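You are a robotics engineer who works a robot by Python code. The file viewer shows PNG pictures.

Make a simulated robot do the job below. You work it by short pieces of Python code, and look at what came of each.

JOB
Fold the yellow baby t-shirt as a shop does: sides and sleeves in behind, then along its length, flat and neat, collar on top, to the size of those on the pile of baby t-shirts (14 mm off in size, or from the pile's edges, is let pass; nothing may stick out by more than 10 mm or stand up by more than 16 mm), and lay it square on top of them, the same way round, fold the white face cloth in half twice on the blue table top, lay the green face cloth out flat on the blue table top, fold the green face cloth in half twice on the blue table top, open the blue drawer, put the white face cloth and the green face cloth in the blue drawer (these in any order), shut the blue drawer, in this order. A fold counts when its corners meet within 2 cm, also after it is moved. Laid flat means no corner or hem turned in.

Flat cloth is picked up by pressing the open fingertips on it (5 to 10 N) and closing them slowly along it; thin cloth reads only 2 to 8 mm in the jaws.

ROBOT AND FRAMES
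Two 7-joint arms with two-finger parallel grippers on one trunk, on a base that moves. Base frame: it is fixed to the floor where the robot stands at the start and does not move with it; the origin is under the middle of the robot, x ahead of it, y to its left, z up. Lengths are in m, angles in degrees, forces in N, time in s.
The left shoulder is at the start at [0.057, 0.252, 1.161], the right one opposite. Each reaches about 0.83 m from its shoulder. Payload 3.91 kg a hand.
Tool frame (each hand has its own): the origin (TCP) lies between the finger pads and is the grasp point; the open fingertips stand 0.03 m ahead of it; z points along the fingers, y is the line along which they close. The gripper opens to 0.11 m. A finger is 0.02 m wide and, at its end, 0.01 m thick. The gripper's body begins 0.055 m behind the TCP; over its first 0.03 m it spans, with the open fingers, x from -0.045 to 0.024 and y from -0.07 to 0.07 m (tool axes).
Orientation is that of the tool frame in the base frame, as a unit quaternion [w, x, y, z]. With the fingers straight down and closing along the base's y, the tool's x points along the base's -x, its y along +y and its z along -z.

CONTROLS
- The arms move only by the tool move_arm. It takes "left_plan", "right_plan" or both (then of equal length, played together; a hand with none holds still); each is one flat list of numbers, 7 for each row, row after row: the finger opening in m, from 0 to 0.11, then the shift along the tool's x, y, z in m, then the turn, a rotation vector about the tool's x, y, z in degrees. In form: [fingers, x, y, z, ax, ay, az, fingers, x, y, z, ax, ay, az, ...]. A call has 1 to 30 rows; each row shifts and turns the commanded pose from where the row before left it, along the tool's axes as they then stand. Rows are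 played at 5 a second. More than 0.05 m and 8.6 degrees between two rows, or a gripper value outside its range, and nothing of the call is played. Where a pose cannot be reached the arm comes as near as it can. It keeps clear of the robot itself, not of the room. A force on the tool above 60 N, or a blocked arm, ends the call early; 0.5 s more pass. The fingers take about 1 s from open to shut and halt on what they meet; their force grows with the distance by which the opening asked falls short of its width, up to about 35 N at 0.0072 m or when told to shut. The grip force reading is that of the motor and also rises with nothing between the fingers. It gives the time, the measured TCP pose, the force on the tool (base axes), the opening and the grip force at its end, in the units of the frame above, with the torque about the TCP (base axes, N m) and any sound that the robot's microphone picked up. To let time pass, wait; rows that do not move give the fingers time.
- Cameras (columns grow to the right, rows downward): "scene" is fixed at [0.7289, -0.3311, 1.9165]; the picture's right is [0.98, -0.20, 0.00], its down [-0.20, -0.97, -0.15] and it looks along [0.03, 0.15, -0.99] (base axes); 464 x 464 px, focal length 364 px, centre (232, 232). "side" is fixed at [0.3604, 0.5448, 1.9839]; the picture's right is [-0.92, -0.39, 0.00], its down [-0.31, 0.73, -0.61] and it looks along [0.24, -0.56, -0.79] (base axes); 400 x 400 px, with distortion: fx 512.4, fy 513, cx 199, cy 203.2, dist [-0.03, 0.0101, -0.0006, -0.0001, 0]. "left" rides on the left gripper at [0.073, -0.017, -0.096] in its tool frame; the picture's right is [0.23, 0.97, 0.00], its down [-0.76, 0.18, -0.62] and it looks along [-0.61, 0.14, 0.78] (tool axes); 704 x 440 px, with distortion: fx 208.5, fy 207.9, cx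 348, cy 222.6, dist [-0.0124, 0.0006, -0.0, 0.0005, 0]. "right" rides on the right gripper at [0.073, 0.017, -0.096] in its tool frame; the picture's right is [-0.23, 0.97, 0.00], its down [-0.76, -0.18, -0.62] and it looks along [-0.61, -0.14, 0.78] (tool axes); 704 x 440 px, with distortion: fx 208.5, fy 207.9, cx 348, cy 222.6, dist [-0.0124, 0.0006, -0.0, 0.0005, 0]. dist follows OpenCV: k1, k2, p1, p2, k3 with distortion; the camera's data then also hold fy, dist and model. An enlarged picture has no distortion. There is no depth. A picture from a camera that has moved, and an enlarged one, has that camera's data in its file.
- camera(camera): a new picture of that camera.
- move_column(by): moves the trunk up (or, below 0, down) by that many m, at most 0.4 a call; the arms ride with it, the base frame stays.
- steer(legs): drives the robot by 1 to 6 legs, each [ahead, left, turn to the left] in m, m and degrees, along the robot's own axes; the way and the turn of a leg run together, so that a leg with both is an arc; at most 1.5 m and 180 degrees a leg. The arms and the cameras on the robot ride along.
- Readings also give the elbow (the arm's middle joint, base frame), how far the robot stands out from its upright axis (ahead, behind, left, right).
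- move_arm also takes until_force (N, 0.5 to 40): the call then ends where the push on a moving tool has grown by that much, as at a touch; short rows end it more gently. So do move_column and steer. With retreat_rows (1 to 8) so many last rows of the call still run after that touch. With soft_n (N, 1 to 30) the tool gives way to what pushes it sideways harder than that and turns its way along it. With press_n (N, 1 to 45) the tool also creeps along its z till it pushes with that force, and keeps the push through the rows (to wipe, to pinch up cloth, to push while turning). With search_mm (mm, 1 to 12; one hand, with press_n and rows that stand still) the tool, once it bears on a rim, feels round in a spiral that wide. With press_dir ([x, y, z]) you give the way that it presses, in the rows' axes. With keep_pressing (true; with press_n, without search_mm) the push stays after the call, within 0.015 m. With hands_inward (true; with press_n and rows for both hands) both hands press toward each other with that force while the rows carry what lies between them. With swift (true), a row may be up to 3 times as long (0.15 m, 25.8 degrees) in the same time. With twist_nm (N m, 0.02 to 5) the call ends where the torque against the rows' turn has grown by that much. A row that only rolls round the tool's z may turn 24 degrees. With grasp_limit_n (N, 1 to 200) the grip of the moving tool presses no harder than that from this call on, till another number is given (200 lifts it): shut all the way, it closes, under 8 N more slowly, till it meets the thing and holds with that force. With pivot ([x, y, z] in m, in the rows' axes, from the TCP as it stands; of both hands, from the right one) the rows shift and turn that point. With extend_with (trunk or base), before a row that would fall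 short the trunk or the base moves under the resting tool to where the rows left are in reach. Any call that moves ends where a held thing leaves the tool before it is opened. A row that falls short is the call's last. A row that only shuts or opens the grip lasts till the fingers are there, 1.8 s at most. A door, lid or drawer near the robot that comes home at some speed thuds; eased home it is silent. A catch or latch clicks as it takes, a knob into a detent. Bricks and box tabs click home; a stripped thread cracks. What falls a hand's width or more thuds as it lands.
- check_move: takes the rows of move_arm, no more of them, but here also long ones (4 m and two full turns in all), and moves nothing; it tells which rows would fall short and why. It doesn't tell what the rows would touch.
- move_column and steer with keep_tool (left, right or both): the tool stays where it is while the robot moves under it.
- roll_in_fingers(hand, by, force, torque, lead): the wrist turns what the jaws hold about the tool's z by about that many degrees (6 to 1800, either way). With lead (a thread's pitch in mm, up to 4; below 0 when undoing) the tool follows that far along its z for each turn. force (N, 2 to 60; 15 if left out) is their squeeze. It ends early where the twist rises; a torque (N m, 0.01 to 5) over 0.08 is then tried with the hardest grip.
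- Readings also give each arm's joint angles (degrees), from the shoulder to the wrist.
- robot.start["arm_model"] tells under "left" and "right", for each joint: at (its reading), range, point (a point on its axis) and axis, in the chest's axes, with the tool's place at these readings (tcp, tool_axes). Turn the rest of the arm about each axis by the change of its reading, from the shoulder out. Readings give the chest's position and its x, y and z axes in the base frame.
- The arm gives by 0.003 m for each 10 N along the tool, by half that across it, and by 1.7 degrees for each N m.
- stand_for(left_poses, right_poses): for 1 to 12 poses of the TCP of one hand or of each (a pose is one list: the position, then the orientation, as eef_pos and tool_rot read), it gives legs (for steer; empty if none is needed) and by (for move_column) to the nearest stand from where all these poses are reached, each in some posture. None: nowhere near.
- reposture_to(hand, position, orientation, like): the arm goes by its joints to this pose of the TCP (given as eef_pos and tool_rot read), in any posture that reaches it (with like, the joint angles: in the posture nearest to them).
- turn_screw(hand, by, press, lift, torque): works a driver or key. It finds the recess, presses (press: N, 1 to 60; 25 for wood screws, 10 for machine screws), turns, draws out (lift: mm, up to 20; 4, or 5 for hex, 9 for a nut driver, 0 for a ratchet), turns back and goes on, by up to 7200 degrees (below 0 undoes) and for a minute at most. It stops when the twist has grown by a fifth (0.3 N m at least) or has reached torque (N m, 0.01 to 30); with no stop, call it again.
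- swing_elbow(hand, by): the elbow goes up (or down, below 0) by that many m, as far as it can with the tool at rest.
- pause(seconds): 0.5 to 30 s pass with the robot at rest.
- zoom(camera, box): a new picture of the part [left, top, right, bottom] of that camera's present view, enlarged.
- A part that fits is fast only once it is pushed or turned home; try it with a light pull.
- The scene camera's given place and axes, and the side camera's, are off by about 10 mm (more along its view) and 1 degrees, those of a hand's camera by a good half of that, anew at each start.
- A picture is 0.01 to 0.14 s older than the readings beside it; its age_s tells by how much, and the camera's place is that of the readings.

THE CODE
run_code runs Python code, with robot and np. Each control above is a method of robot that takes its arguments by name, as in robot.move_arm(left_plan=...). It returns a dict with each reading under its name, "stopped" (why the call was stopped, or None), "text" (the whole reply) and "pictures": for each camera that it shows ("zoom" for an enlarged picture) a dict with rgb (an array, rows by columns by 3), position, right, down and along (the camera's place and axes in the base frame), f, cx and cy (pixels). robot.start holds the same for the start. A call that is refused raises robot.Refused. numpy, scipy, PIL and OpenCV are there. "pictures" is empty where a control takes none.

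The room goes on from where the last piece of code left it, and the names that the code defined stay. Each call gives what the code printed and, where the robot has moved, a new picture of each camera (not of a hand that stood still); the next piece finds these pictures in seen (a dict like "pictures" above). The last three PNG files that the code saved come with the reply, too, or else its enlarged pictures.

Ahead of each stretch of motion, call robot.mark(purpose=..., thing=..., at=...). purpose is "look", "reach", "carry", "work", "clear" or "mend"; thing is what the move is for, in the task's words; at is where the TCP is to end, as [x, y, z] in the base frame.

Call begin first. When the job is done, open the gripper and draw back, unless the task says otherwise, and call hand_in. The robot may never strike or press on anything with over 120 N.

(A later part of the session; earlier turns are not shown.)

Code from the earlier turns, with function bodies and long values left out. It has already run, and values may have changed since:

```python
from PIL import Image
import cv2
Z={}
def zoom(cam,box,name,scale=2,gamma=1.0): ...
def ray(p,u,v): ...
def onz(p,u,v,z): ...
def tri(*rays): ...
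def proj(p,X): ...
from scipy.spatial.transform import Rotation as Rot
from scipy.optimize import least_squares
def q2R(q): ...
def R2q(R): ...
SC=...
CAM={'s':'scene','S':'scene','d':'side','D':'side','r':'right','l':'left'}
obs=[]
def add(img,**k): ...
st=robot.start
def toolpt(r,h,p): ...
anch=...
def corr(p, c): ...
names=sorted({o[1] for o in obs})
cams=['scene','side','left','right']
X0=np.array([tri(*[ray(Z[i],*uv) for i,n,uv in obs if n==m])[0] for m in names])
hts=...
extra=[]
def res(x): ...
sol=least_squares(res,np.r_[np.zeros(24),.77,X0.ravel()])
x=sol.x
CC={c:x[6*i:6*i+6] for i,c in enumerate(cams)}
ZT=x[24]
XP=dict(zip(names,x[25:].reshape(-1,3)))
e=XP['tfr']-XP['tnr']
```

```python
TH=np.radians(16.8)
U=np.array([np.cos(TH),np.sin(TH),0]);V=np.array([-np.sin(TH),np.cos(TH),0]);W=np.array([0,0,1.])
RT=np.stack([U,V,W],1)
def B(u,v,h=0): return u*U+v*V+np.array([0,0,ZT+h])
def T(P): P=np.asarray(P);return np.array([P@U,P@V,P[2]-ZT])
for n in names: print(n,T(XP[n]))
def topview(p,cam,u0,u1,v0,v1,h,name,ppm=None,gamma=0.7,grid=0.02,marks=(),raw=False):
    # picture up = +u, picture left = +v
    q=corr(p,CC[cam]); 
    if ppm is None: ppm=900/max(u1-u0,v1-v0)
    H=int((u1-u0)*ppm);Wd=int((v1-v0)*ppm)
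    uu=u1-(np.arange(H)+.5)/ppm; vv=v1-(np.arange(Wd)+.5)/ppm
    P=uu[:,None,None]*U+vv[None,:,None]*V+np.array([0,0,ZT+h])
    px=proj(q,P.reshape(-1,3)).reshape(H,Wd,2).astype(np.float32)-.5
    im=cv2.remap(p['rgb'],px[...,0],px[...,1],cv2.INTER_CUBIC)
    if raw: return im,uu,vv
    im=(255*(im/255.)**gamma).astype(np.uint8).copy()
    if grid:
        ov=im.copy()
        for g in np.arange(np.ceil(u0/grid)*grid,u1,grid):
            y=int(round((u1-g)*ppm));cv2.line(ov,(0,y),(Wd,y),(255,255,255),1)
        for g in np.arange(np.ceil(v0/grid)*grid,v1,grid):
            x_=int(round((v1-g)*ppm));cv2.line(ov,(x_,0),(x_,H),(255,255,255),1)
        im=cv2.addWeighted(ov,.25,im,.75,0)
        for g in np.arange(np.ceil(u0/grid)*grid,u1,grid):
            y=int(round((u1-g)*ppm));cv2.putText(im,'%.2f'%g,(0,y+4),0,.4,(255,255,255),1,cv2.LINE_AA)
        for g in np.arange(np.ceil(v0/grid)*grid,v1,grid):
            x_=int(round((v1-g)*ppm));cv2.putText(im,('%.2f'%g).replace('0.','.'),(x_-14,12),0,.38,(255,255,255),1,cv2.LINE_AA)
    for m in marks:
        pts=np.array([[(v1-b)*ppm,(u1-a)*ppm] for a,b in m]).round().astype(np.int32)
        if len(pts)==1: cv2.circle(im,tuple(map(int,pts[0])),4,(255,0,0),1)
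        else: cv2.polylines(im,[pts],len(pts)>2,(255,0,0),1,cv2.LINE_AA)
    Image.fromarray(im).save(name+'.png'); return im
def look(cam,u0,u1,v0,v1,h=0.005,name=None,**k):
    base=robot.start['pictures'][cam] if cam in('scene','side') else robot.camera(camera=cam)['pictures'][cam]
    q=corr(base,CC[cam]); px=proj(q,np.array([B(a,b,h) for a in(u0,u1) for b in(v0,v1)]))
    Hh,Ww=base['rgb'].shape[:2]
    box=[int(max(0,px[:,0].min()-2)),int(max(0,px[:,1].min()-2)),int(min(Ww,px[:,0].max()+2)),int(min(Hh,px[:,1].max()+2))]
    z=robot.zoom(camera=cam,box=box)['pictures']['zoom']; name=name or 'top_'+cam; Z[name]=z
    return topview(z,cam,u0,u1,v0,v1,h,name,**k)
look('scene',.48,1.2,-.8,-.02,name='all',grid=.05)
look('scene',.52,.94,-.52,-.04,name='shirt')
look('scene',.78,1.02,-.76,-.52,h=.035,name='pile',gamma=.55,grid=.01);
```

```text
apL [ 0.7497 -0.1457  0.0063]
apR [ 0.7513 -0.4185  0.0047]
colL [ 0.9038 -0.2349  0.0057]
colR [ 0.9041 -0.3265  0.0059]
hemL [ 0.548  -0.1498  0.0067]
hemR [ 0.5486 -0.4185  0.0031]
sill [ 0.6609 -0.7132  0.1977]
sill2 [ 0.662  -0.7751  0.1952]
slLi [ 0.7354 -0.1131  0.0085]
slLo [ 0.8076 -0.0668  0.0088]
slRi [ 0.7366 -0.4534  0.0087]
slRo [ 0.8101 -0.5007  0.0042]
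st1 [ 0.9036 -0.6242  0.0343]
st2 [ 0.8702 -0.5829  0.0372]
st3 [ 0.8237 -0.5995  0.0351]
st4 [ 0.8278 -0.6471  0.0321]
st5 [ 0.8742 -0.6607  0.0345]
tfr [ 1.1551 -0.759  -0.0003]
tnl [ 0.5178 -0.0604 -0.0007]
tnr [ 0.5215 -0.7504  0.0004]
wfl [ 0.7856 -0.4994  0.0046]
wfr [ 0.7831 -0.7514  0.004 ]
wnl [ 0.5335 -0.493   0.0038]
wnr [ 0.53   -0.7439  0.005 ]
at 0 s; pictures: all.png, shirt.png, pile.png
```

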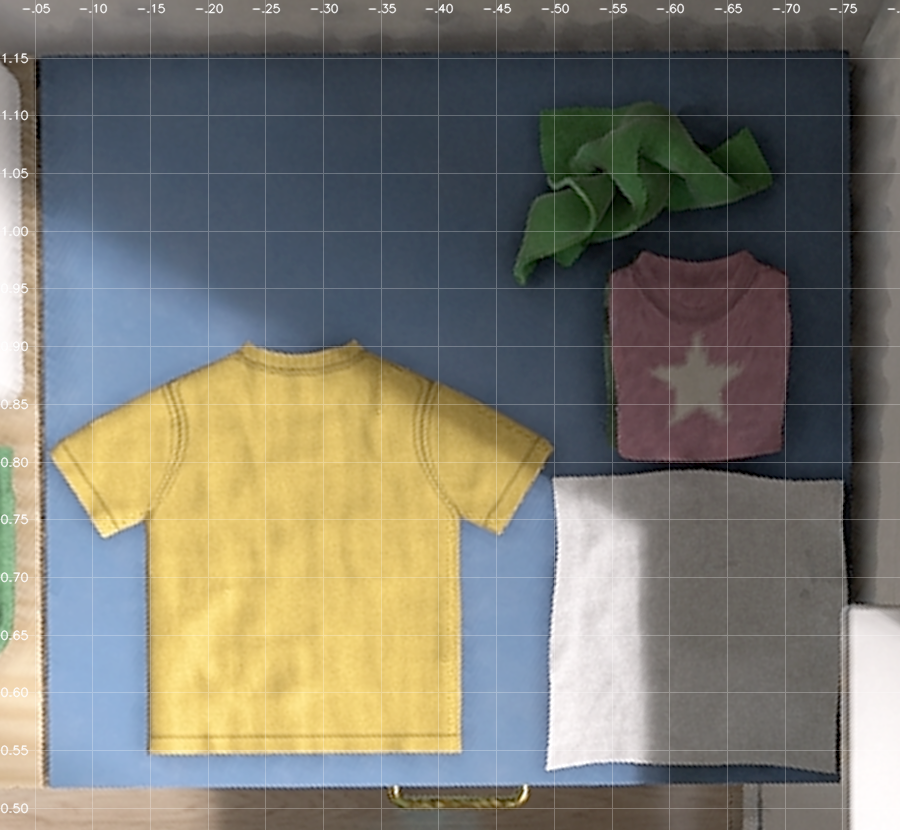

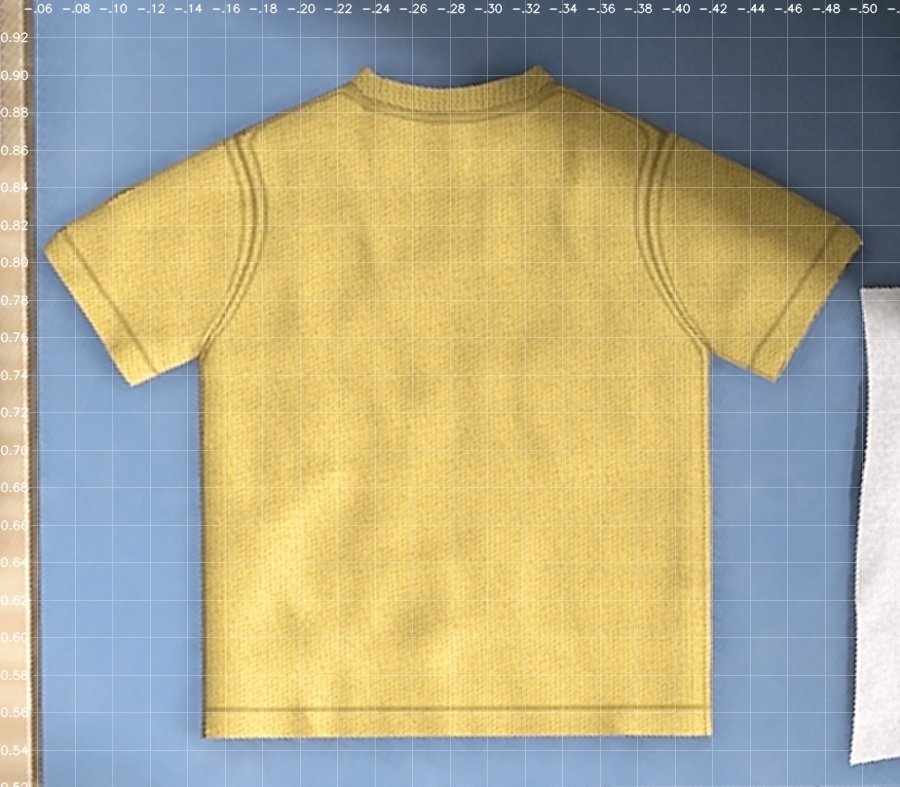

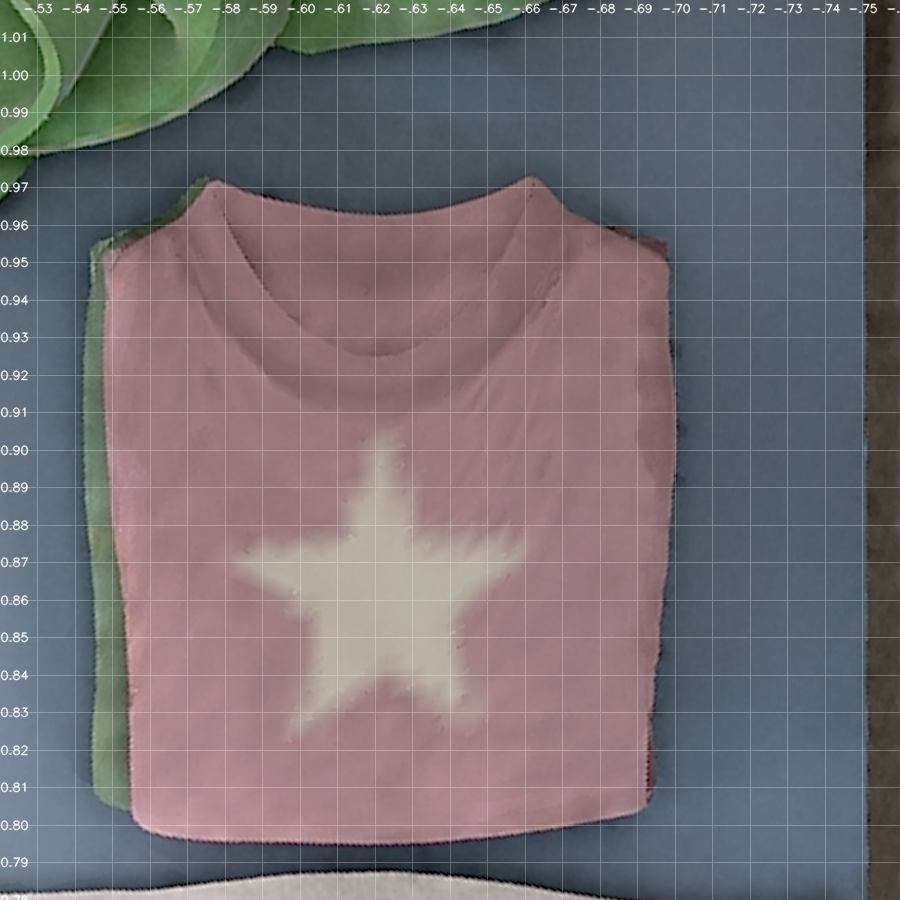

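```python
zoom('side',[280,280,400,400],'d_knee',gamma=0.7,scale=2.3)
zoom('right',[300,120,520,280],'r1',scale=1.5,gamma=0.7)
zoom('left',[100,100,400,240],'l1',scale=1.5,gamma=0.7)
```

```text
at 0 s; pictures: d_knee.png, r1.png, l1.png
```

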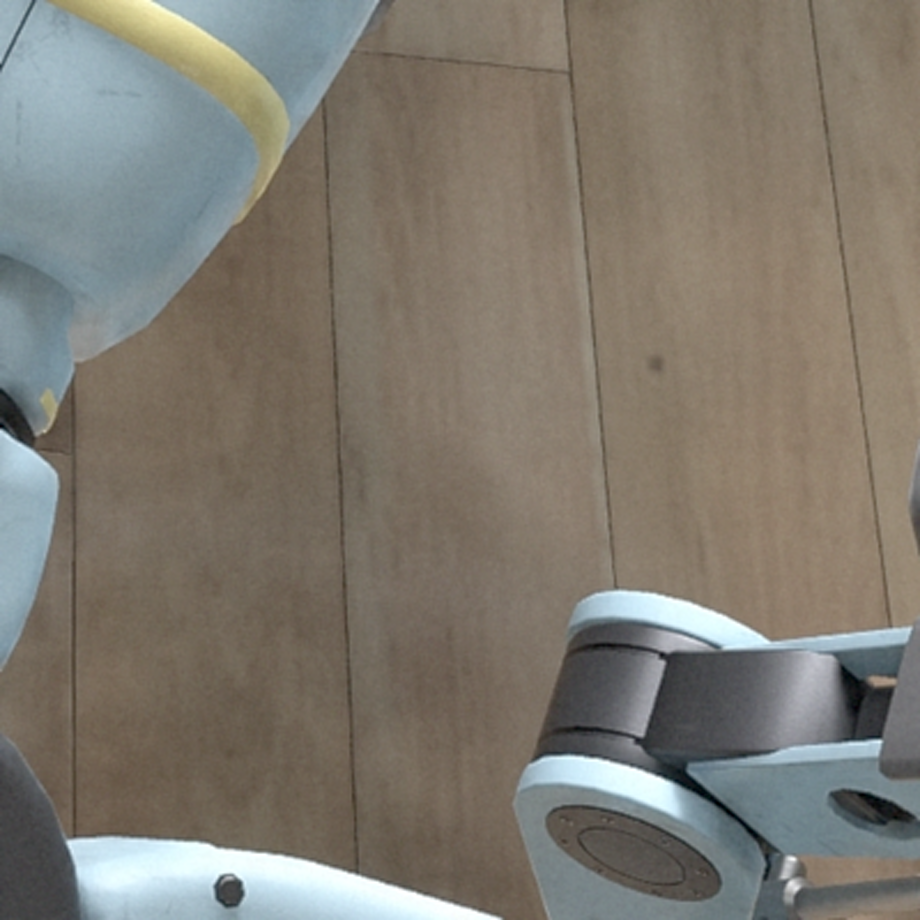

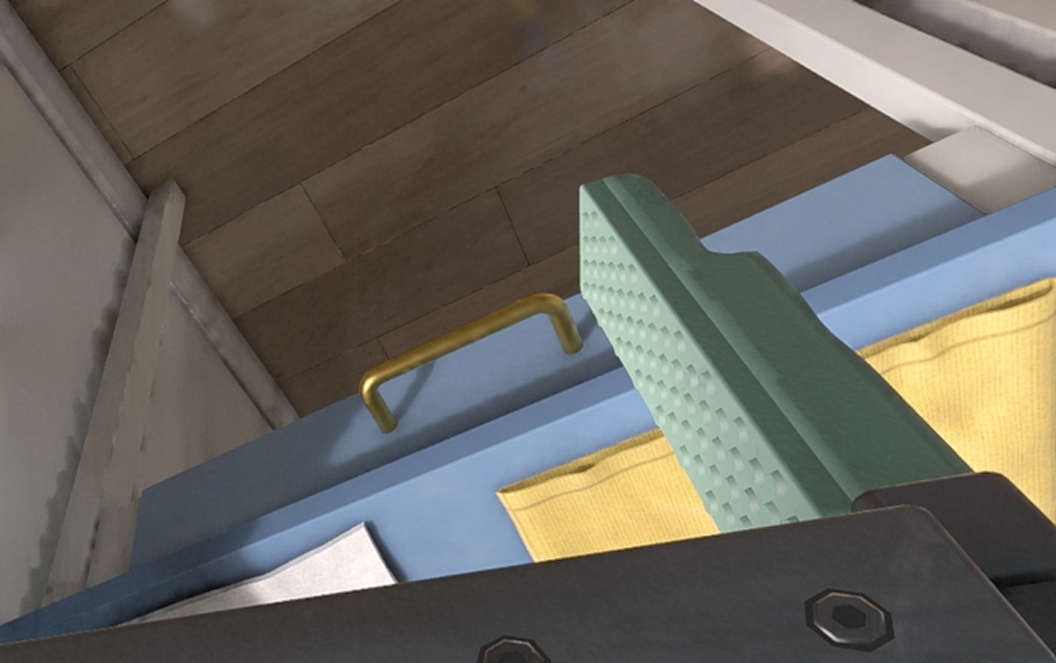

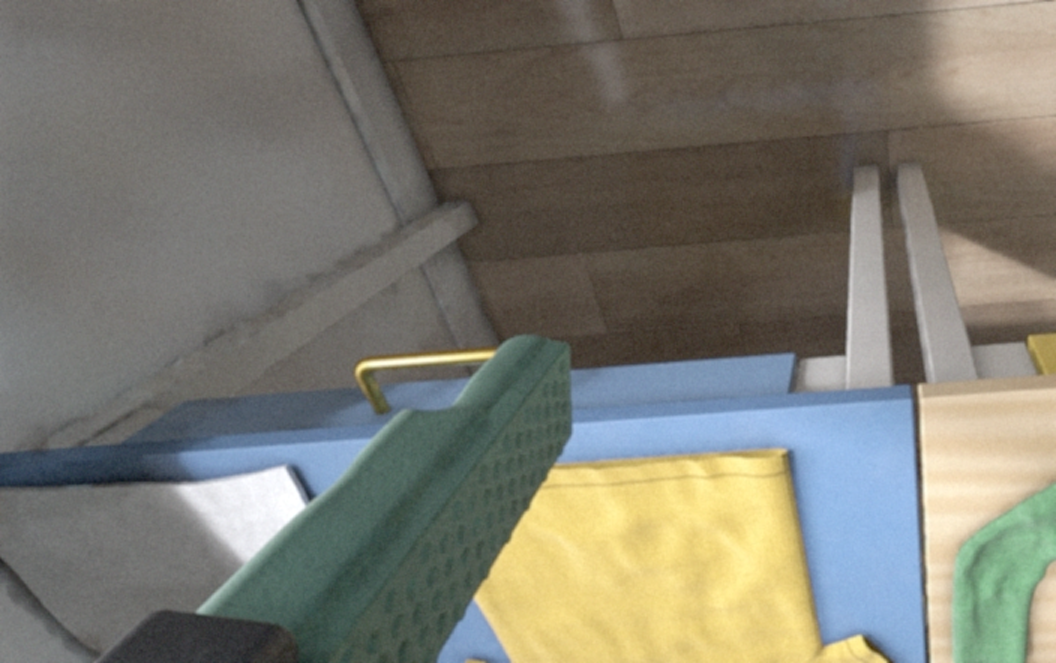

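```python
def cr(img,cam,u,v,s): return ray(corr(Z[img],CC[cam]),u/s,v/s)
# knee: outer disc of the left knee (side), inner disc (scene)
for z in (.3,.35,.4,.45,.5):
    o,d=cr('d_knee','side',633,853,2.3);a=o+d*(z-o[2])/d[2]
    o,d=cr('s_robot','scene',253,421,2);b=o+d*(z-o[2])/d[2]
    print(z,a,b)
print('handle R bend',[T(tri(cr('r1','right',370,385,1.5),cr('l1','left',364,368,1.5),cr('d_shirt','side',875,283,2.3),cr('s_white','scene',112,308,2))[0])])
print('handle L bend',T(tri(cr('r1','right',550,301,1.5),cr('d_shirt','side',864,436,2.3),cr('s_white','scene',23,133,2))[0]))
print('handle R foot',T(tri(cr('r1','right',389,428,1.5),cr('l1','left',383,408,1.5))[0]))
print('drawer bottom L',T(tri(cr('r1','right',892,154,1.5),cr('l1','left',795,353,1.5))[0]))
print('drawer bottom R',T(tri(cr('r1','right',144,490,1.5),cr('l1','left',180,403,1.5))[0]))
print('leg foot L',T(tri(cr('r0','right',484,145,1.5),cr('l1','left',866,167,1.5))[0]))
print('leg foot R',T(tri(cr('r1','right',168,185,1.5),cr('l1','left',465,208,1.5))[0]))
AM=robot.start['arm_model']
def fk(h,q,full=False):
    m=AM[h];R=np.eye(3);t=np.zeros(3);pts=[];axs=[]
    for i in range(7):
        p=R@np.array(m['point'][i])+t;a=R@np.array(m['axis'][i]);a=a/np.linalg.norm(a)
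        pts.append(p);axs.append(a)
        Ri=Rot.from_rotvec(a*np.radians(q[i]-m['at'][i])).as_matrix()
        R=Ri@R;t=Ri@(t-p)+p
    P=R@np.array(m['tcp'])+t;Rt=R@np.array(m['tool_axes']).T
    return (P,Rt,np.array(pts),np.array(axs)) if full else (P,Rt)
def chest(r): return np.array(r['chest position']),np.array(r['chest axes']).T
cp,cR=chest(st)
for h in('left','right'):
    P,Rt,pts,axs=fk(h,st[h+'_joint angles'],True);print(cp+cR@P,R2q(cR@Rt),cp+cR@pts[3])
    P,Rt,pts,axs=fk(h,np.zeros(7),True);print(P,'\n',Rt,'\n',pts,'\n',axs)
```

```text
0.3 [ 0.0641 -0.1201  0.3   ] [0.0269 0.111  0.3   ]
0.35 [ 0.0728 -0.1004  0.35  ] [0.0482 0.0976 0.35  ]
0.4 [ 0.0816 -0.0807  0.4   ] [0.0696 0.0843 0.4   ]
0.45 [ 0.0904 -0.0609  0.45  ] [0.0909 0.0709 0.45  ]
0.5 [ 0.0992 -0.0412  0.5   ] [0.1123 0.0576 0.5   ]
handle R bend [array([ 0.5006, -0.4655, -0.0736])]
handle L bend [ 0.4997 -0.3513 -0.0764]
handle R foot [ 0.5371 -0.4698 -0.0757]
drawer bottom L [ 0.5375 -0.1506 -0.1223]
drawer bottom R [ 0.5389 -0.6672 -0.1209]
leg foot L [ 0.5584 -0.0904 -0.7921]
leg foot R [ 0.5627 -0.7296 -0.7967]
[0.3611 0.0264 1.114 ] [0.0038 0.0028 1.     0.0029] [0.3745 0.3261 1.2369]
[ 0.02    0.2519 -0.8301] 
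 [[-1.      0.0002  0.0002]
 [ 0.0002  1.     -0.0001]
 [-0.0002 -0.0001 -1.    ]] 
 [[ 0.02    0.182   0.    ]
 [ 0.02    0.252   0.    ]
 [ 0.02    0.252  -0.0999]
 [ 0.0501  0.252  -0.3328]
 [ 0.02    0.2519 -0.4311]
 [ 0.02    0.252  -0.64  ]
 [ 0.02    0.2519 -0.6951]] 
 [[ 0.     -1.      0.    ]
 [ 1.      0.      0.0001]
 [-0.0001 -0.      1.    ]
 [ 0.0001 -1.      0.0001]
 [-0.0001  0.0001  1.    ]
 [-0.0001 -1.      0.0001]
 [-0.0002  0.0001  1.    ]]
[ 0.3737 -0.3154  1.0333] [ 0.0048  0.0012  1.     -0.0007] [ 0.1661 -0.517   1.3333]
[ 0.02  -0.252 -0.83 ] 
 [[-1.      0.0001  0.    ]
 [ 0.0001  1.     -0.0002]
 [-0.     -0.0002 -1.    ]] 
 [[ 0.02   -0.182   0.    ]
 [ 0.02   -0.252   0.    ]
 [ 0.02   -0.252  -0.0998]
 [ 0.05   -0.252  -0.3328]
 [ 0.02   -0.252  -0.4311]
 [ 0.0201 -0.252  -0.64  ]
 [ 0.0201 -0.252  -0.695 ]] 
 [[ 0.     -1.      0.    ]
 [-1.      0.      0.    ]
 [-0.     -0.     -1.    ]
 [-0.     -1.      0.    ]
 [-0.     -0.0001 -1.    ]
 [-0.0002 -1.      0.0001]
 [ 0.     -0.0002 -1.    ]]
at 0 s; pictures: none, as the robot has not moved
```

```python
def ik(h,P,R,q0,elb=None,it=60):
    lo,hi=np.array(AM[h]['range']).T; q=np.array(q0,float)
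    for _ in range(it):
        p,r,pts,axs=fk(h,q,True)
        e=np.r_[P-p,0.3*Rot.from_matrix(R@r.T).as_rotvec()]
        J=np.vstack([np.cross(axs,p-pts).T,0.3*axs.T])
        if np.linalg.norm(e)<1e-5: break
        dq=J.T@np.linalg.solve(J@J.T+1e-4*np.eye(6),e)
        dq*=min(1,.3/np.abs(dq).max()); q=np.clip(q+np.degrees(dq),lo,hi)
    return q,np.linalg.norm(e)
def family(h,P,R,step=10):
    # all postures for a pose (chest axes), by elbow swivel; closed form for this S-R-S arm
    s=1 if h=='left' else -1
    Sh=np.array([.02,.252*s,0]);Wr=P-R[:,2]*.19;d=np.linalg.norm(Wr-Sh)
    l1=np.hypot(.03,.3328);l2=np.hypot(.03,.3072)
    if d>l1+l2-.002: return []
    a1=np.arctan2(.03,.3328);a2=np.arctan2(.03,.3072)
    q4=np.pi-np.arccos((l1*l1+l2*l2-d*d)/(2*l1*l2))+a1+a2
    ry=lambda a:Rot.from_rotvec([0,-a,0]).as_matrix()
    w0=np.array([.03,0,-.3328])+ry(q4)@np.array([-.03,0,-.3072]); n0=w0/d; y0=np.array([0,1.,0]);F0=np.stack([n0,y0,np.cross(n0,y0)],1)
    n=(Wr-Sh)/d; yy=np.cross([0,0,1.],n);yy/=np.linalg.norm(yy); out=[]
    lo,hi=np.array(AM[h]['range']).T
    for sw in range(-180,180,step):
        y=Rot.from_rotvec(n*np.radians(sw*s)).apply(yy); R3=np.stack([n,y,np.cross(n,y)],1)@F0.T
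        a,b,c=Rot.from_matrix(R3).as_euler('YXZ',degrees=True)
        Rw=(R3@ry(q4)).T@R@np.diag([-1,1,-1.])
        import warnings
        with warnings.catch_warnings():
            warnings.simplefilter('ignore'); e5,e6,e7=Rot.from_matrix(Rw).as_euler('ZYZ',degrees=True)
        wrap=lambda t:(t+180)%360-180
        for (A,Bb,C) in((a,b,c),(a+180,180-b,c+180)):
            for (E5,E6,E7) in((e5,e6,e7),(e5+180,-e6,e7+180)):
                q=wrap(np.array([-A,s*Bb,s*C,np.degrees(q4),s*E5,-E6,s*E7]))
                mg=min((q-lo).min(),(hi-q).min())
                if mg>0: out.append((sw,q,mg))
    return out
for h in('left','right'):
    P,R=fk(h,st[h+'_joint angles'])
    F=family(h,P,R,20)
    print(h,len(F),max(np.linalg.norm(fk(h,f[1])[0]-P)+np.abs(fk(h,f[1])[1]-R).max() for f in F))
def TR(zdir,xdir):
    # tool orientation from finger direction and x hint, in table axes
    z=np.array(zdir,float);z/=np.linalg.norm(z);x=np.array(xdir,float);x-=z*(x@z);x/=np.linalg.norm(x)
    return RT@np.stack([x,np.cross(z,x),z],1)
def standchest(u,v,dh,r=st):
    Rz=Rot.from_rotvec([0,0,TH+np.radians(dh)]).as_matrix(); c,R=chest(r)
    return u*U+v*V+Rz@c,Rz@R
def show(h,uvh,R,stand,step=15,mm=5):
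    c,cR=stand; F=family(h,cR.T@(B(*uvh)-c),cR.T@R,step)
    print(h,uvh)
    for sw,q,mg in F:
        if mg>mm:
            pts=fk(h,q,True)[2]; print('  ',sw,np.round(q).astype(int),'m%d'%mg,'elb',T(c+cR@pts[3]).round(2))
sd=standchest(.25,-.25,0)
dn=TR([0,0,-1],[-1,0,0])
show('left',(.79,-.09,.03),dn,sd);show('left',(.79,-.33,.03),dn,sd);show('right',(.57,-.16,.03),dn,sd);show('right',(.79,-.47,.03),dn,sd)
```

```text
left 8 0.0004962453842960607
right 12 0.0003574125271418336
left (0.79, -0.09, 0.03)
   45 [  67   18  -42   84   40 -107   39] m8 elb [0.54 0.08 0.15]
   45 [  67   18  -42   84 -140  107 -141] m8 elb [0.54 0.08 0.15]
   60 [ 75  24 -56  84  53 -99  46] m16 elb [0.56 0.11 0.19]
   60 [  75   24  -56   84 -127   99 -134] m16 elb [0.56 0.11 0.19]
   75 [ 85  28 -72  84  64 -90  52] m24 elb [0.58 0.13 0.23]
   75 [  85   28  -72   84 -116   90 -128] m24 elb [0.58 0.13 0.23]
   90 [ 96  30 -89  84  74 -80  55] m34 elb [0.6  0.14 0.28]
   90 [  96   30  -89   84 -106   80 -125] m34 elb [0.6  0.14 0.28]
   105 [ 107   29 -106   84   85  -70   57] m41 elb [0.61 0.14 0.33]
   105 [ 107   29 -106   84  -95   70 -123] m41 elb [0.61 0.14 0.33]
   120 [ 116   25 -122   84   96  -60   57] m25 elb [0.62 0.12 0.37]
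   120 [ 116   25 -122   84  -84   60 -123] m25 elb [0.62 0.12 0.37]
   135 [ 125   19 -136   84  108  -50   55] m10 elb [0.63 0.09 0.41]
   135 [ 125   19 -136   84  -72   50 -125] m10 elb [0.63 0.09 0.41]
left (0.79, -0.33, 0.03)
   45 [ 78 -16 -49  50  31 -97  48] m6 elb [ 0.57 -0.11  0.21]
   45 [  78  -16  -49   50 -149   97 -132] m6 elb [ 0.57 -0.11  0.21]
   60 [ 83 -13 -62  50  45 -93  53] m10 elb [ 0.59 -0.1   0.22]
   60 [  83  -13  -62   50 -135   93 -127] m10 elb [ 0.59 -0.1   0.22]
   75 [ 89 -10 -74  50  58 -88  57] m12 elb [ 0.6  -0.09  0.25]
   75 [  89  -10  -74   50 -122   88 -123] m12 elb [ 0.6  -0.09  0.25]
   90 [ 95  -9 -87  50  71 -82  60] m13 elb [ 0.61 -0.08  0.27]
   90 [  95   -9  -87   50 -109   82 -120] m13 elb [ 0.61 -0.08  0.27]
   105 [ 101  -10 -100   50   85  -76   61] m13 elb [ 0.62 -0.08  0.3 ]
   105 [ 101  -10 -100   50  -95   76 -119] m13 elb [ 0.62 -0.08  0.3 ]
   120 [ 107  -12 -112   50   98  -69   61] m11 elb [ 0.62 -0.09  0.32]
   120 [ 107  -12 -112   50  -82   69 -119] m11 elb [ 0.62 -0.09  0.32]
   135 [ 112  -14 -125   50  112  -63   59] m8 elb [ 0.62 -0.1   0.35]
   135 [ 112  -14 -125   50  -68   63 -121] m8 elb [ 0.62 -0.1   0.35]
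right (0.57, -0.16, 0.03)
   75 [  76   -1  -83  100   53 -102   95] m12 elb [ 0.57 -0.47  0.17]
   75 [  76   -1  -83  100 -127  102  -85] m12 elb [ 0.57 -0.47  0.17]
   90 [ 87  -1 -93 100  63 -92 101] m22 elb [ 0.6  -0.47  0.22]
   90 [  87   -1  -93  100 -117   92  -79] m22 elb [ 0.6  -0.47  0.22]
   105 [  98   -2 -103  100   72  -81  106] m20 elb [ 0.62 -0.46  0.28]
   105 [  98   -2 -103  100 -108   81  -74] m20 elb [ 0.62 -0.46  0.28]
   120 [ 109   -6 -112  100   80  -70  109] m17 elb [ 0.63 -0.44  0.33]
   120 [ 109   -6 -112  100 -100   70  -71] m17 elb [ 0.63 -0.44  0.33]
   135 [ 119  -11 -121  100   89  -58  110] m12 elb [ 0.63 -0.41  0.38]
   135 [ 119  -11 -121  100  -91   58  -70] m12 elb [ 0.63 -0.41  0.38]
   150 [ 128  -17 -129  100   98  -46  109] m5 elb [ 0.61 -0.38  0.43]
   150 [ 128  -17 -129  100  -82   46  -71] m5 elb [ 0.61 -0.38  0.43]
right (0.79, -0.47, 0.03)
   45 [  65   24  -39   86   43 -106   34] m9 elb [ 0.53 -0.62  0.16]
   45 [  65   24  -39   86 -137  106 -146] m9 elb [ 0.53 -0.62  0.16]
   60 [ 73  31 -54  86  55 -98  41] m17 elb [ 0.54 -0.65  0.2 ]
   60 [  73   31  -54   86 -125   98 -139] m17 elb [ 0.54 -0.65  0.2 ]
   75 [ 84  36 -71  86  66 -89  47] m26 elb [ 0.56 -0.67  0.24]
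   75 [  84   36  -71   86 -114   89 -133] m26 elb [ 0.56 -0.67  0.24]
   90 [ 96  38 -89  86  76 -79  50] m36 elb [ 0.58 -0.68  0.29]
   90 [  96   38  -89   86 -104   79 -130] m36 elb [ 0.58 -0.68  0.29]
   105 [ 108   36 -108   86   86  -68   52] m38 elb [ 0.59 -0.67  0.34]
   105 [ 108   36 -108   86  -94   68 -128] m38 elb [ 0.59 -0.67  0.34]
   120 [ 119   32 -125   86   97  -57   51] m21 elb [ 0.6  -0.66  0.38]
   120 [ 119   32 -125   86  -83   57 -129] m21 elb [ 0.6  -0.66  0.38]
   135 [ 127   25 -141   86  109  -47   48] m6 elb [ 0.61 -0.62  0.42]
   135 [ 127   25 -141   86  -71   47 -132] m6 elb [ 0.61 -0.62  0.42]
at 0 s; pictures: none, as the robot has not moved
```

```python
def lean(deg_v=0,deg_u=0,xdir=(-1,0,0)):
    # hand body leans toward +v by deg_v, toward +u by deg_u
    z=-np.array([np.tan(np.radians(deg_u)),np.tan(np.radians(deg_v)),1.])
    return TR(z,xdir)
def tip(u,v,h,R,y=0): return B(u,v,h)-R@np.array([0,y,.03]),R
def segd(a,b,c,d):
    t=np.linspace(0,1,12)[:,None];p=a+(b-a)*t;q=c+(d-c)*t
    return np.linalg.norm(p[:,None]-q[None],axis=2).min()
def caps(h,q,stand):
    c,cR=stand;P,R,pts,_=fk(h,q,True);f=lambda p:c+cR@p;s=1 if h=='left' else -1
    t=lambda *a:f(P+R@np.array(a))
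    return [(f(pts[1]),f(pts[3]),.06),(f(pts[3]),f(pts[5]),.05),(f(pts[5]),t(0,0,-.09),.045),(t(0,-.045,-.085),t(0,.045,-.085),.035),(t(.075,-.017*s,-.105),t(.03,0,-.13),.022),(t(0,0,-.06),t(0,0,.02),.015)]
def armclear(cl,cr_): return min(segd(a[0],a[1],b[0],b[1])-a[2]-b[2] for a in cl for b in cr_)
def roomclear(cs):
    m=9
    for a,b,r in cs[:5]:
        for t in np.linspace(0,1,8):
            u,v,h=T(a+(b-a)*t)
            d=[np.linalg.norm([max(0,u-.662),max(0,v+.713),max(0,h-.197,.165-h)]), np.linalg.norm([max(0,.66-u),max(0,v+.775)]),v+.86,1.165-u,np.linalg.norm([max(0,.518-u),max(0,h)])]
            m=min(m,min(d)-r)
    return m
def torsoclear(cs,stand):
    c,cR=stand;m=9
    for k,(a,b,r) in enumerate(cs):
        for t in np.linspace(.5 if k==0 else 0,1,6):
            p=cR.T@(a+(b-a)*t-c); d=np.maximum(np.abs(p-np.array([0,0,-.12]))-np.array([.11,.15,.22]),0)
            m=min(m,np.linalg.norm(d)-r)
    return m
def best(h,pose,stand,sw0=(60,120)):
    c,cR=stand;F=[f for f in family(h,cR.T@(pose[0]-c),cR.T@pose[1],15) if sw0[0]<=f[0]<=sw0[1] and f[1][5]<0]
    return max(F,key=lambda f:min(f[2],25)-abs(f[0]-80)*.05) if F else None
def key(side,ts=35,th=40):
    s=side; vc=-.283
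    return [(tip(.795,vc+s*.195,.004,lean(5*s)),tip(.57,vc+s*.125,.004,lean(5*s))),
            (tip(.795,vc+s*.074,.11,lean(-15*s)),tip(.57,vc+s*.074,.04,lean(-15*s))),
            (tip(.795,vc-s*.055,.02,lean(-ts*s)),tip(.57,vc+s*.02,.02,lean(-th*s)))]
outp=[]
for u in(.24,.27,.30,.33):
  for v in(-.18,-.23,-.28):
    for dh in(-35,-25,-15,-5,5):
        sd=standchest(u,v,dh)
        for side in(1,-1):
            for asg in(0,1):
                vals=[]
                for sl,hm in key(side):
                    pl,pr=(sl,hm) if asg==0 else (hm,sl)
                    a=best('left',pl,sd);b=best('right',pr,sd)
                    if a is None or b is None: vals=None;break
                    cl=caps('left',a[1],sd);c2=caps('right',b[1],sd)
                    vals.append([min(a[2],b[2]),min(a[1][3],b[1][3]),armclear(cl,c2),roomclear(c2[:2]),min(torsoclear(cl,sd),torsoclear(c2,sd))])
                if vals: outp.append((side,asg,u,v,dh,*np.min(vals,0)))
for o in sorted(outp):
    if o[5]>6 and o[7]>0.005 and o[8]>0.0: print(np.round(o,3))
```

```text
[  1.      0.      0.27   -0.18  -25.      7.751  28.145   0.079   0.009   0.019]
[  1.      0.      0.3    -0.18  -25.      8.643  42.301   0.079   0.      0.021]
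at 0 s; pictures: none, as the robot has not moved
```

```python
for o in sorted(outp): print(np.round(o,3))
def report(sd,side,asg,**k):
    for sl,hm in key(side,**k):
        pl,pr=(sl,hm) if asg==0 else (hm,sl)
        a=best('left',pl,sd,(30,150));b=best('right',pr,sd,(30,150))
        for h,f in(('left',a),('right',b)):
            if f is None: print(h,None);continue
            cs=caps(h,f[1],sd);print(h,f[0],f[1].round().astype(int),'m%d'%f[2],'elb',T(cs[0][1]).round(2),'room %.3f torso %.3f'%(roomclear(cs[:2]),torsoclear(cs,sd)))
        if a and b: print('   arms',armclear(caps('left',a[1],sd),caps('right',b[1],sd)).round(3))
sd=standchest(.28,-.22,-17)
for side in(1,-1):
    for asg in(0,1): print('side',side,'asg',asg);report(sd,side,asg)
```

```text
[ -1.      0.      0.3    -0.18  -25.      2.917  23.081   0.074  -0.006   0.007]
[ -1.      0.      0.33   -0.23  -15.      3.137  39.461   0.068  -0.06    0.008]
[ -1.      0.      0.33   -0.18  -25.      5.299  38.673   0.08   -0.025   0.015]
[-1.     1.     0.3   -0.28   5.     4.054 41.783  0.077 -0.018  0.01 ]
[-1.     1.     0.33  -0.28   5.     5.484 52.988  0.074 -0.022  0.011]
[-1.     1.     0.33  -0.23  -5.     2.908 51.526  0.066 -0.023  0.008]
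[  1.      0.      0.27   -0.23  -15.      1.54   22.813   0.061  -0.029   0.005]
[  1.      0.      0.27   -0.18  -35.      0.115  56.19    0.079   0.036  -0.004]
[  1.      0.      0.27   -0.18  -25.      7.751  28.145   0.079   0.009   0.019]
[  1.      0.      0.3    -0.28  -15.      0.103  60.009   0.079  -0.042  -0.004]
[ 1.     0.     0.3   -0.28  -5.     2.571 38.717  0.072 -0.052  0.008]
[  1.      0.      0.3    -0.23  -25.      1.107  61.877   0.079  -0.017  -0.003]
[  1.      0.      0.3    -0.23  -15.      7.093  40.887   0.079  -0.036   0.019]
[  1.      0.      0.3    -0.18  -35.      2.12   63.224   0.079   0.026  -0.001]
[  1.      0.      0.3    -0.18  -25.      8.643  42.301   0.079   0.      0.021]
[  1.      0.      0.33   -0.28  -15.      0.385  67.507   0.078  -0.041  -0.005]
[ 1.     0.     0.33  -0.28  -5.     5.614 50.689  0.074 -0.048  0.015]
[  1.      0.      0.33   -0.23  -25.      2.021  68.462   0.079  -0.024  -0.002]
[  1.      0.      0.33   -0.23  -15.      7.794  51.249   0.079  -0.041   0.019]
[  1.      0.      0.33   -0.18  -35.      3.751  69.061   0.079   0.017   0.002]
[  1.      0.      0.33   -0.18  -25.      9.117  51.394   0.079  -0.008   0.022]
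[ 1.     1.     0.33  -0.28   5.     0.587 43.123  0.053 -0.039  0.003]
side 1 asg 0
left 75 [ 73  55 -64 109  68 -84  66] m31 elb [0.65 0.2  0.24] room 0.173 torso 0.171
right 90 [ 85 -15 -96  93  62 -98  92] m8 elb [ 0.55 -0.45  0.22] room 0.159 torso 0.020
   arms 0.092
left 120 [ 126   24 -116   96   98  -84   85] m31 elb [0.74 0.02 0.43] room 0.272 torso 0.102
right 90 [ 89   6 -92 115  65 -82  91] m28 elb [ 0.55 -0.57  0.23] room 0.084 torso 0.071
   arms 0.079
left 105 [  98  -17 -101   32   74 -106   68] m5 elb [ 0.65 -0.2   0.29] room 0.150 torso 0.014
right 75 [ 70  30 -79 121  67 -61  64] m23 elb [ 0.43 -0.68  0.17] room -0.025 torso 0.121
   arms 0.079
side 1 asg 1
left 75 [ 63  45 -76 142  48 -97 105] m1 elb [0.63 0.16 0.18] room 0.121 torso 0.102
right None
left 105 [ 102   19 -104  127   79  -95  128] m16 elb [ 0.73 -0.01  0.3 ] room 0.202 torso 0.099
right 90 [102  -9 -81  63  83 -82  53] m14 elb [ 0.59 -0.5   0.31] room 0.186 torso 0.033
   arms 0.037
left 120 [ 106   -7 -115   95   99 -102  121] m13 elb [ 0.7  -0.15  0.31] room 0.138 torso 0.038
right 75 [ 86  14 -74  69  92 -69  28] m37 elb [ 0.53 -0.61  0.23] room 0.043 torso 0.089
   arms 0.065
side -1 asg 0
left None
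right 75 [ 72  34 -75 125  57 -96  67] m18 elb [ 0.43 -0.7   0.19] room -0.044 torso 0.130
left 75 [ 92  19 -69  90  71 -88  82] m27 elb [ 0.72 -0.01  0.26] room 0.205 torso 0.100
right 120 [ 114    7 -113  119   80  -86   97] m24 elb [ 0.58 -0.59  0.36] room 0.144 torso 0.067
   arms 0.079
left 75 [ 73  49 -67 105  78 -55  63] m38 elb [0.66 0.17 0.23] room 0.150 torso 0.160
right 120 [ 103  -17 -115   94   83 -109   99] m5 elb [ 0.59 -0.45  0.3 ] room 0.139 torso 0.014
   arms 0.086
side -1 asg 1
left 90 [ 88  -5 -92  93  66 -96 115] m18 elb [ 0.67 -0.14  0.23] room 0.169 torso 0.045
right 75 [ 88  18 -73  71  68 -87  32] m28 elb [ 0.52 -0.64  0.24] room 0.026 torso 0.098
   arms 0.065
left 90 [ 89  15 -91 121  57 -83 122] m22 elb [ 0.71 -0.03  0.23] room 0.174 torso 0.091
right 120 [ 118   -4 -106   68   91  -89   54] m18 elb [ 0.59 -0.52  0.39] room 0.201 torso 0.035
   arms 0.065
left 75 [ 62  41 -80 136  33 -60 107] m8 elb [0.63 0.14 0.17] room 0.105 torso 0.122
right None
at 0 s; pictures: none, as the robot has not moved
```

```python
for uv in((465,14),(900,43),(450,100),(900,210)):
    o,d=cr('d_white','side',*uv,2.3);print(T(o+d*(ZT+.197-o[2])/d[2]))
import time
def evalstand(sd,side,asg):
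    vals=[]
    for sl,hm in key(side,ts=30,th=40):
        pl,pr=(sl,hm) if asg==0 else (hm,sl);row=[]
        for h,pose in(('left',pl),('right',pr)):
            c,cR=sd;F=[f for f in family(h,cR.T@(pose[0]-c),cR.T@pose[1],30) if f[0] in(90,120) and f[1][5]<0]
            if not F: return None
            f=max(F,key=lambda f:f[2]);row.append((f,caps(h,f[1],sd)))
        (a,cl),(b,c2)=row
        vals.append([min(a[2],b[2]),min(a[1][3],b[1][3]),roomclear(c2[:2]),min(torsoclear(cl,sd),torsoclear(c2,sd))])
    return np.min(vals,0)
t0=time.time();outp=[]
for u in(.25,.28,.31,.34,.37):
  for v in(-.10,-.15,-.20,-.25):
    for dh in(-45,-35,-25,-15):
        sd=standchest(u,v,dh)
        for side in(1,-1):
            e=evalstand(sd,side,0)
            if e is not None and e[0]>4 and e[2]>0: outp.append((side,u,v,dh,*e))
for o in sorted(outp): print(np.round(o,3))
print(time.time()-t0)
```

```text
[ 0.6327 -0.8596  0.197 ]
[ 0.3728 -0.8612  0.197 ]
[ 0.6331 -0.7804  0.197 ]
[ 0.3717 -0.7149  0.197 ]
[ -1.      0.34   -0.15  -35.      4.059  51.161   0.006   0.011]
[ -1.      0.34   -0.1   -45.      4.755  50.624   0.06    0.014]
[ -1.      0.37   -0.1   -35.      4.243  28.261   0.034   0.012]
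[  1.      0.28   -0.15  -35.      4.866  55.109   0.029   0.012]
[  1.      0.28   -0.15  -25.      6.532  25.175   0.01    0.016]
[  1.      0.28   -0.1   -45.      4.575  56.444   0.089   0.011]
[  1.      0.28   -0.1   -35.     12.672  27.894   0.059   0.03 ]
[  1.      0.31   -0.15  -35.      6.4    62.042   0.018   0.015]
[  1.      0.31   -0.15  -25.      9.874  40.373   0.001   0.023]
[  1.      0.31   -0.1   -45.      6.975  62.668   0.077   0.017]
[  1.      0.31   -0.1   -35.     14.613  40.754   0.049   0.035]
[  1.      0.34   -0.15  -35.      7.531  67.763   0.008   0.018]
[  1.      0.34   -0.1   -45.      8.902  67.808   0.066   0.021]
[  1.      0.34   -0.1   -35.     13.742  49.02    0.04    0.038]
[  1.      0.37   -0.1   -45.      4.309  72.095   0.057   0.025]
[  1.      0.37   -0.1   -35.     11.438  55.276   0.033   0.04 ]
1.7091410160064697
at 0 s; pictures: none, as the robot has not moved
```

```python
for uv in((400,411),(412,470),(428,573),(433,636),(272,503)):
    o,d=cr('s_robot','scene',*uv,2);print((o+d*(0.02-o[2])/d[2]).round(3))
def footclear(u,v,dh):
    c,s=np.cos(np.radians(dh)),np.sin(np.radians(dh));m=9
    for L in((.558,-.09),(.558,-.03),(.563,-.73)):
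        d=np.array(L)-[u,v];p=np.array([c*d[0]+s*d[1],-s*d[0]+c*d[1]])
        m=min(m,np.linalg.norm(np.maximum(np.abs(p-[.03,0])-[.125,.16],0))-.025)
    return m
outp=[]
for u in np.arange(.28,.40,.015):
  for v in np.arange(-.24,-.07,.02):
    for dh in(-50,-45,-40,-35,-30,-25,-20):
        fc=footclear(u,v,dh)
        if fc<0.005: continue
        sd=standchest(u,v,dh);a=evalstand(sd,-1,0)
        if a is None or a[0]<1: continue
        b=evalstand(sd,1,0)
        outp.append((u,v,dh,fc,*a,*(b if b is not None else [-1]*4)))
for o in outp: print(np.round(o,3))
```

```text
[0.109 0.16  0.02 ]
[0.114 0.075 0.02 ]
[ 0.116 -0.07   0.02 ]
[ 0.111 -0.155  0.02 ]
[-0.081  0.067  0.02 ]
[  0.28   -0.22  -20.      0.059   2.319  23.168  -0.014   0.006   5.455  50.193  -0.026   0.014]
[  0.28   -0.2   -25.      0.051   2.588  29.85   -0.01    0.007   4.705  53.251  -0.013   0.012]
[  0.28   -0.18  -30.      0.045   1.77   34.778   0.001   0.005   3.978  56.076   0.003   0.01 ]
[  0.28   -0.14  -35.      0.035   4.118  21.393   0.029   0.01    6.488  51.183   0.035   0.016]
[  0.28   -0.12  -40.      0.032   3.152  28.525   0.053   0.008   5.59   53.918   0.06    0.014]
[  0.28   -0.1   -45.      0.031   2.061  33.514   0.139   0.006   4.575  56.444   0.089   0.011]
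[  0.295  -0.22  -20.      0.046   3.391  33.342  -0.016   0.009   5.699  54.788  -0.03    0.014]
[  0.295  -0.2   -25.      0.038   2.733  37.335  -0.013   0.007   5.131  57.392  -0.018   0.013]
[  0.295  -0.18  -30.      0.032   2.107  40.849  -0.003   0.006   4.592  59.84   -0.002   0.011]
[  0.295  -0.16  -35.      0.027   1.476  44.027   0.013   0.004   4.046  62.152   0.018   0.01 ]
[  0.295  -0.16  -30.      0.025   5.247  25.891   0.007   0.013   7.935  52.546   0.008   0.019]
[  0.295  -0.14  -35.      0.02    4.685  31.206   0.024   0.012   7.317  55.085   0.029   0.018]
[  0.295  -0.12  -40.      0.017   3.937  35.454   0.048   0.01    6.627  57.472   0.054   0.016]
[  0.295  -0.1   -45.      0.016   3.067  39.086   0.139   0.008   5.822  59.713   0.083   0.014]
[  0.295  -0.08  -50.      0.016   2.03   42.276   0.139   0.006   4.858  61.805   0.114   0.012]
[  0.295  -0.08  -45.      0.017   6.065  20.444   0.089   0.015   8.837  51.931   0.097   0.022]
[  0.31   -0.22  -20.      0.033   3.236  40.048  -0.018   0.008   5.838  58.862  -0.034   0.014]
[  0.31   -0.2   -25.      0.025   2.759  42.997  -0.016   0.007   5.45   61.105  -0.023   0.013]
[  0.31   -0.18  -30.      0.019   2.327  45.751  -0.007   0.006   5.1    63.244  -0.007   0.012]
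[  0.31   -0.18  -25.      0.016   5.349  29.867  -0.008   0.013   8.847  54.061  -0.014   0.021]
[  0.31   -0.16  -35.      0.015   1.899  48.348   0.008   0.006   4.75   65.291   0.013   0.012]
[  0.31   -0.16  -30.      0.01    5.001  33.927   0.003   0.014   8.458  56.364   0.003   0.02 ]
[  0.31   -0.14  -40.      0.013   1.431  50.805   0.03    0.004   4.359  67.247   0.036   0.011]
[  0.31   -0.14  -35.      0.005   4.951  37.467   0.02    0.013   8.046  58.563   0.024   0.019]
[  0.325  -0.22  -20.      0.021   2.963  45.356  -0.02    0.008   5.871  62.532  -0.037   0.014]
[  0.325  -0.2   -25.      0.014   2.667  47.675  -0.018   0.007   5.664  64.474  -0.027   0.014]
[  0.325  -0.2   -20.      0.01    3.094  33.702  -0.014   0.008   9.283  55.766  -0.03    0.022]
[  0.325  -0.18  -30.      0.009   2.429  49.918  -0.01    0.007   5.504  66.348  -0.012   0.013]
[  0.325  -0.16  -35.      0.006   2.207  52.092   0.004   0.006   5.353  68.163   0.008   0.013]
[  0.34   -0.22  -20.      0.012   2.572  49.833  -0.022   0.007   5.801  65.874  -0.041   0.014]
[  0.34   -0.2   -25.      0.007   2.456  51.702  -0.02    0.007   5.774  67.554  -0.031   0.014]
[  0.355  -0.22  -20.      0.007   2.061  53.731  -0.024   0.006   5.628  68.938  -0.044   0.013]
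at 0 s; pictures: none, as the robot has not moved
```

```python
from scipy.spatial.transform import Slerp
from scipy.interpolate import PchipInterpolator
last=robot.start
def pose(h,r=None):
    r=r or last; return np.array(r[h+'_eef_pos'],float),q2R(r[h+'_tool_rot'])
def rows_from(P0,R0,seq):
    out=[];P,R=P0,R0
    for g,P1,R1 in seq:
        out+= [float(np.clip(g,0,.11))]+[float(a) for a in R.T@(P1-P)]+[float(a) for a in np.degrees(Rot.from_matrix(R.T@R1).as_rotvec())]
        P,R=P1,R1
    return out
def interp(keys,ns):
    # keys: [(g,P,R)...] start included; ns: rows for each stretch; smooth in position
    t=np.r_[0,np.cumsum(ns)];tt=np.arange(1,t[-1]+1)
    P=PchipInterpolator(t,np.array([k[1] for k in keys]))(tt) if len(keys)>2 else np.array([keys[0][1]+(keys[1][1]-keys[0][1])*i/t[-1] for i in tt])
    R=Slerp(t,Rot.from_matrix([k[2] for k in keys]))(tt).as_matrix();g=np.interp(tt,t,[k[0] for k in keys])
    return list(zip(g,P,R))
def need(a,b,step,ang): return max(1,int(np.ceil(max(np.linalg.norm(b[1]-a[1])/step,np.degrees(Rot.from_matrix(a[2].T@b[2]).magnitude())/ang))))
G={'left':.11,'right':.11}
def plan(L=None,Rr=None,step=.035,ang=8,ns=None,start=None):
    K={}
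    for h,k in(('left',L),('right',Rr)):
        if k is not None: K[h]=[(G[h],*(start[h] if start else pose(h)))]+list(k)
    n=len(next(iter(K.values())))-1
    ns=ns or [max(need(k[i],k[i+1],step,ang) for k in K.values()) for i in range(n)]
    return {h+'_plan':rows_from(k[0][1],k[0][2],interp(k,ns)) for h,k in K.items()}
def brief(r):
    for h in('left','right'):
        P,R=pose(h,r);print(h,'tip',T(P+.03*R[:,2]).round(4),'z',(RT.T@R[:,2]).round(2),'x',(RT.T@R[:,0]).round(2),'open',r[h+'_opening'],'grip',r[h+'_grip_force'],'F',(RT.T@np.array(r[h+'_contact_force'])).round(1),'\n    q',r[h+'_joint angles'],'elb',T(r[h+'_elbow']).round(3))
    x_,y_,hd=r['robot x, y, heading'];print('t',r['time'],'stopped',r['stopped'],'stand',T([x_,y_,0])[:2].round(3),round(hd-np.degrees(TH),1),'chest',T(r['chest position']).round(3),r['trunk travel left (down, up)'])
    ex=[l for l in r['text'].split('\n') if not any(l.startswith(k) for k in('left_','right_','time','trunk travel','robot x','stands out','chest '))]
    print(ex)
def run(pl,quiet=False,**k):
    global last
    r=robot.move_arm(**pl,**k);last=r
    for h in('left','right'):
        if h+'_plan' in pl: G[h]=pl[h+'_plan'][-7]
    if not quiet or r['stopped']: brief(r)
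    return r
def leg_to(u,v,dh):
    x_,y_,hd=last['robot x, y, heading'];d=(u*U+v*V)[:2]-[x_,y_];th=np.radians(np.degrees(TH)+dh-hd)
    a=-np.radians(hd)-th/2;d=np.array([[np.cos(a),-np.sin(a)],[np.sin(a),np.cos(a)]])@d
    if abs(th)>1e-6: d*=th/2/np.sin(th/2)
    return [float(d[0]),float(d[1]),float(np.degrees(th))]
def as_if(keys,u,v,dh):
    # poses for a stand yet to be taken, as they would lie for the robot where it stands now
    x_,y_,hd=last['robot x, y, heading'];Rz=Rot.from_rotvec([0,0,np.radians(hd-dh)-TH]).as_matrix()
    return [(g,np.array([x_,y_,0])+Rz@(P-u*U-v*V),Rz@R) for g,P,R in keys]
SA=(.325,-.13,-35)
kl=[(.05,*tip(.795,-.088,.10,lean(5)))]+[(.05,*k[0]) for k in key(1,30,40)]+[(.05,*tip(.795,-.40,.08,lean(-10)))]+[(.05,*k[0]) for k in key(-1,30,40)]
kr=[(.05,*tip(.57,-.16,.10,lean(5)))]+[(.05,*k[1]) for k in key(1,30,40)]+[(.05,*tip(.57,-.35,.08,lean(-10)))]+[(.05,*k[1]) for k in key(-1,30,40)]
pl=plan(as_if(kl,*SA),as_if(kr,*SA),ns=[1]*len(kl))
r=robot.check_move(**pl);print(r)
print(leg_to(*SA))
```

```text
{'stopped': None, 'text': 'right hand would fall short: row 1, 2, 3, 4, 5, 6, 7, 8 (row 1: joint 2 at its end (1 is at the shoulder); short by 0.254 m and 19.0 degrees; another posture of the arm reaches the last pose; with extend_with the robot looks for a place from which the rows are in reach)', 'right hand would fall short': 'row 1, 2, 3, 4, 5, 6, 7, 8 (row 1: joint 2 at its end (1 is at the shoulder); short by 0.254 m and 19.0 degrees; another posture of the arm reaches the last pose; with extend_with the robot looks for a place from which the rows are in reach)', 'pictures': {}}
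[0.34766922188011695, 0.023336065382204185, -18.0]
at 0 s; pictures: scene, side
```

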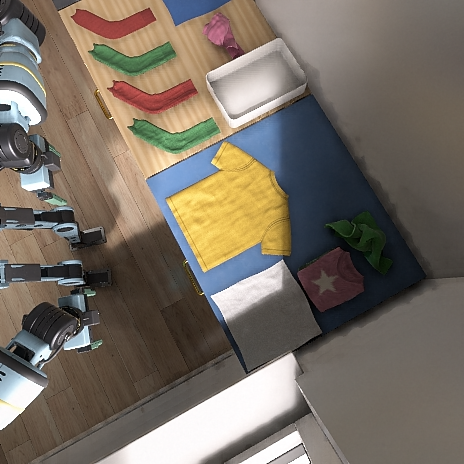

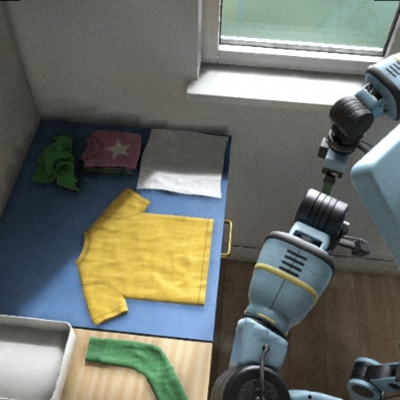

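```python
def mark(purpose,thing,P): robot.mark(purpose=purpose,thing=thing,at=[float(a) for a in P])
pS=tip(.795,-.082,.06,lean(5))
mark('reach','yellow baby t-shirt, left sleeve',pS[0])
last=robot.steer(legs=[leg_to(*SA)]);brief(last)
r=run(plan(L=[(.045,*pS)],step=.04))
```

```text
left tip [ 0.572  -0.2494  0.2989] z [ 0.01  0.   -1.  ] x [-0.86  0.51 -0.01] open 0.11 grip 0.0 F [-0.2 -0.1 -0.3] 
    q [126.5, 17.8, -76.5, 113.0, -72.7, 101.3, -82.1] elb [0.735 0.003 0.452]
right tip [ 0.4091 -0.5502  0.2179] z [ 0.01 -0.01 -1.  ] x [-0.86  0.51 -0.01] open 0.11 grip 0.0 F [ 0.1 -0.   0. ] 
    q [-0.2, 125.1, 24.1, 129.8, 112.1, -66.6, 50.3] elb [ 0.128 -0.618  0.548]
t 6.7 stopped stopped in leg 1: the robot was blocked (the scanner: something stands in the base's way); the commanded pose is now the measured one stand [ 0.247 -0.091] -30.6 chest [ 0.281 -0.109  0.384] [-0.423, 0.092]
['stops so far: 1', "stopped in leg 1: the robot was blocked (the scanner: something stands in the base's way); the commanded pose is now the measured one"]
left tip [ 0.7945 -0.0814  0.0599] z [ 0.   -0.09 -1.  ] x [-1.  0. -0.] open 0.0451 grip 0.0 F [-0.1 -0.3  0.1] 
    q [103.8, 59.1, -93.9, 110.5, -99.1, 74.7, -97.3] elb [0.728 0.235 0.338]
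right tip [ 0.4089 -0.5505  0.2178] z [ 0.01 -0.01 -1.  ] x [-0.86  0.51 -0.01] open 0.11 grip 0.0 F [-0.3 -0.  -0.2] 
    q [-0.1, 125.1, 24.1, 129.8, 112.2, -66.6, 50.3] elb [ 0.127 -0.619  0.548]
t 9.2 stopped None stand [ 0.247 -0.091] -30.6 chest [ 0.281 -0.109  0.384] [-0.423, 0.092]
["left joints allow a turn about the tool's z of: [70.0, -270.0]", 'stops so far: 1']
at 9 s; pictures: scene, right, left, side
```

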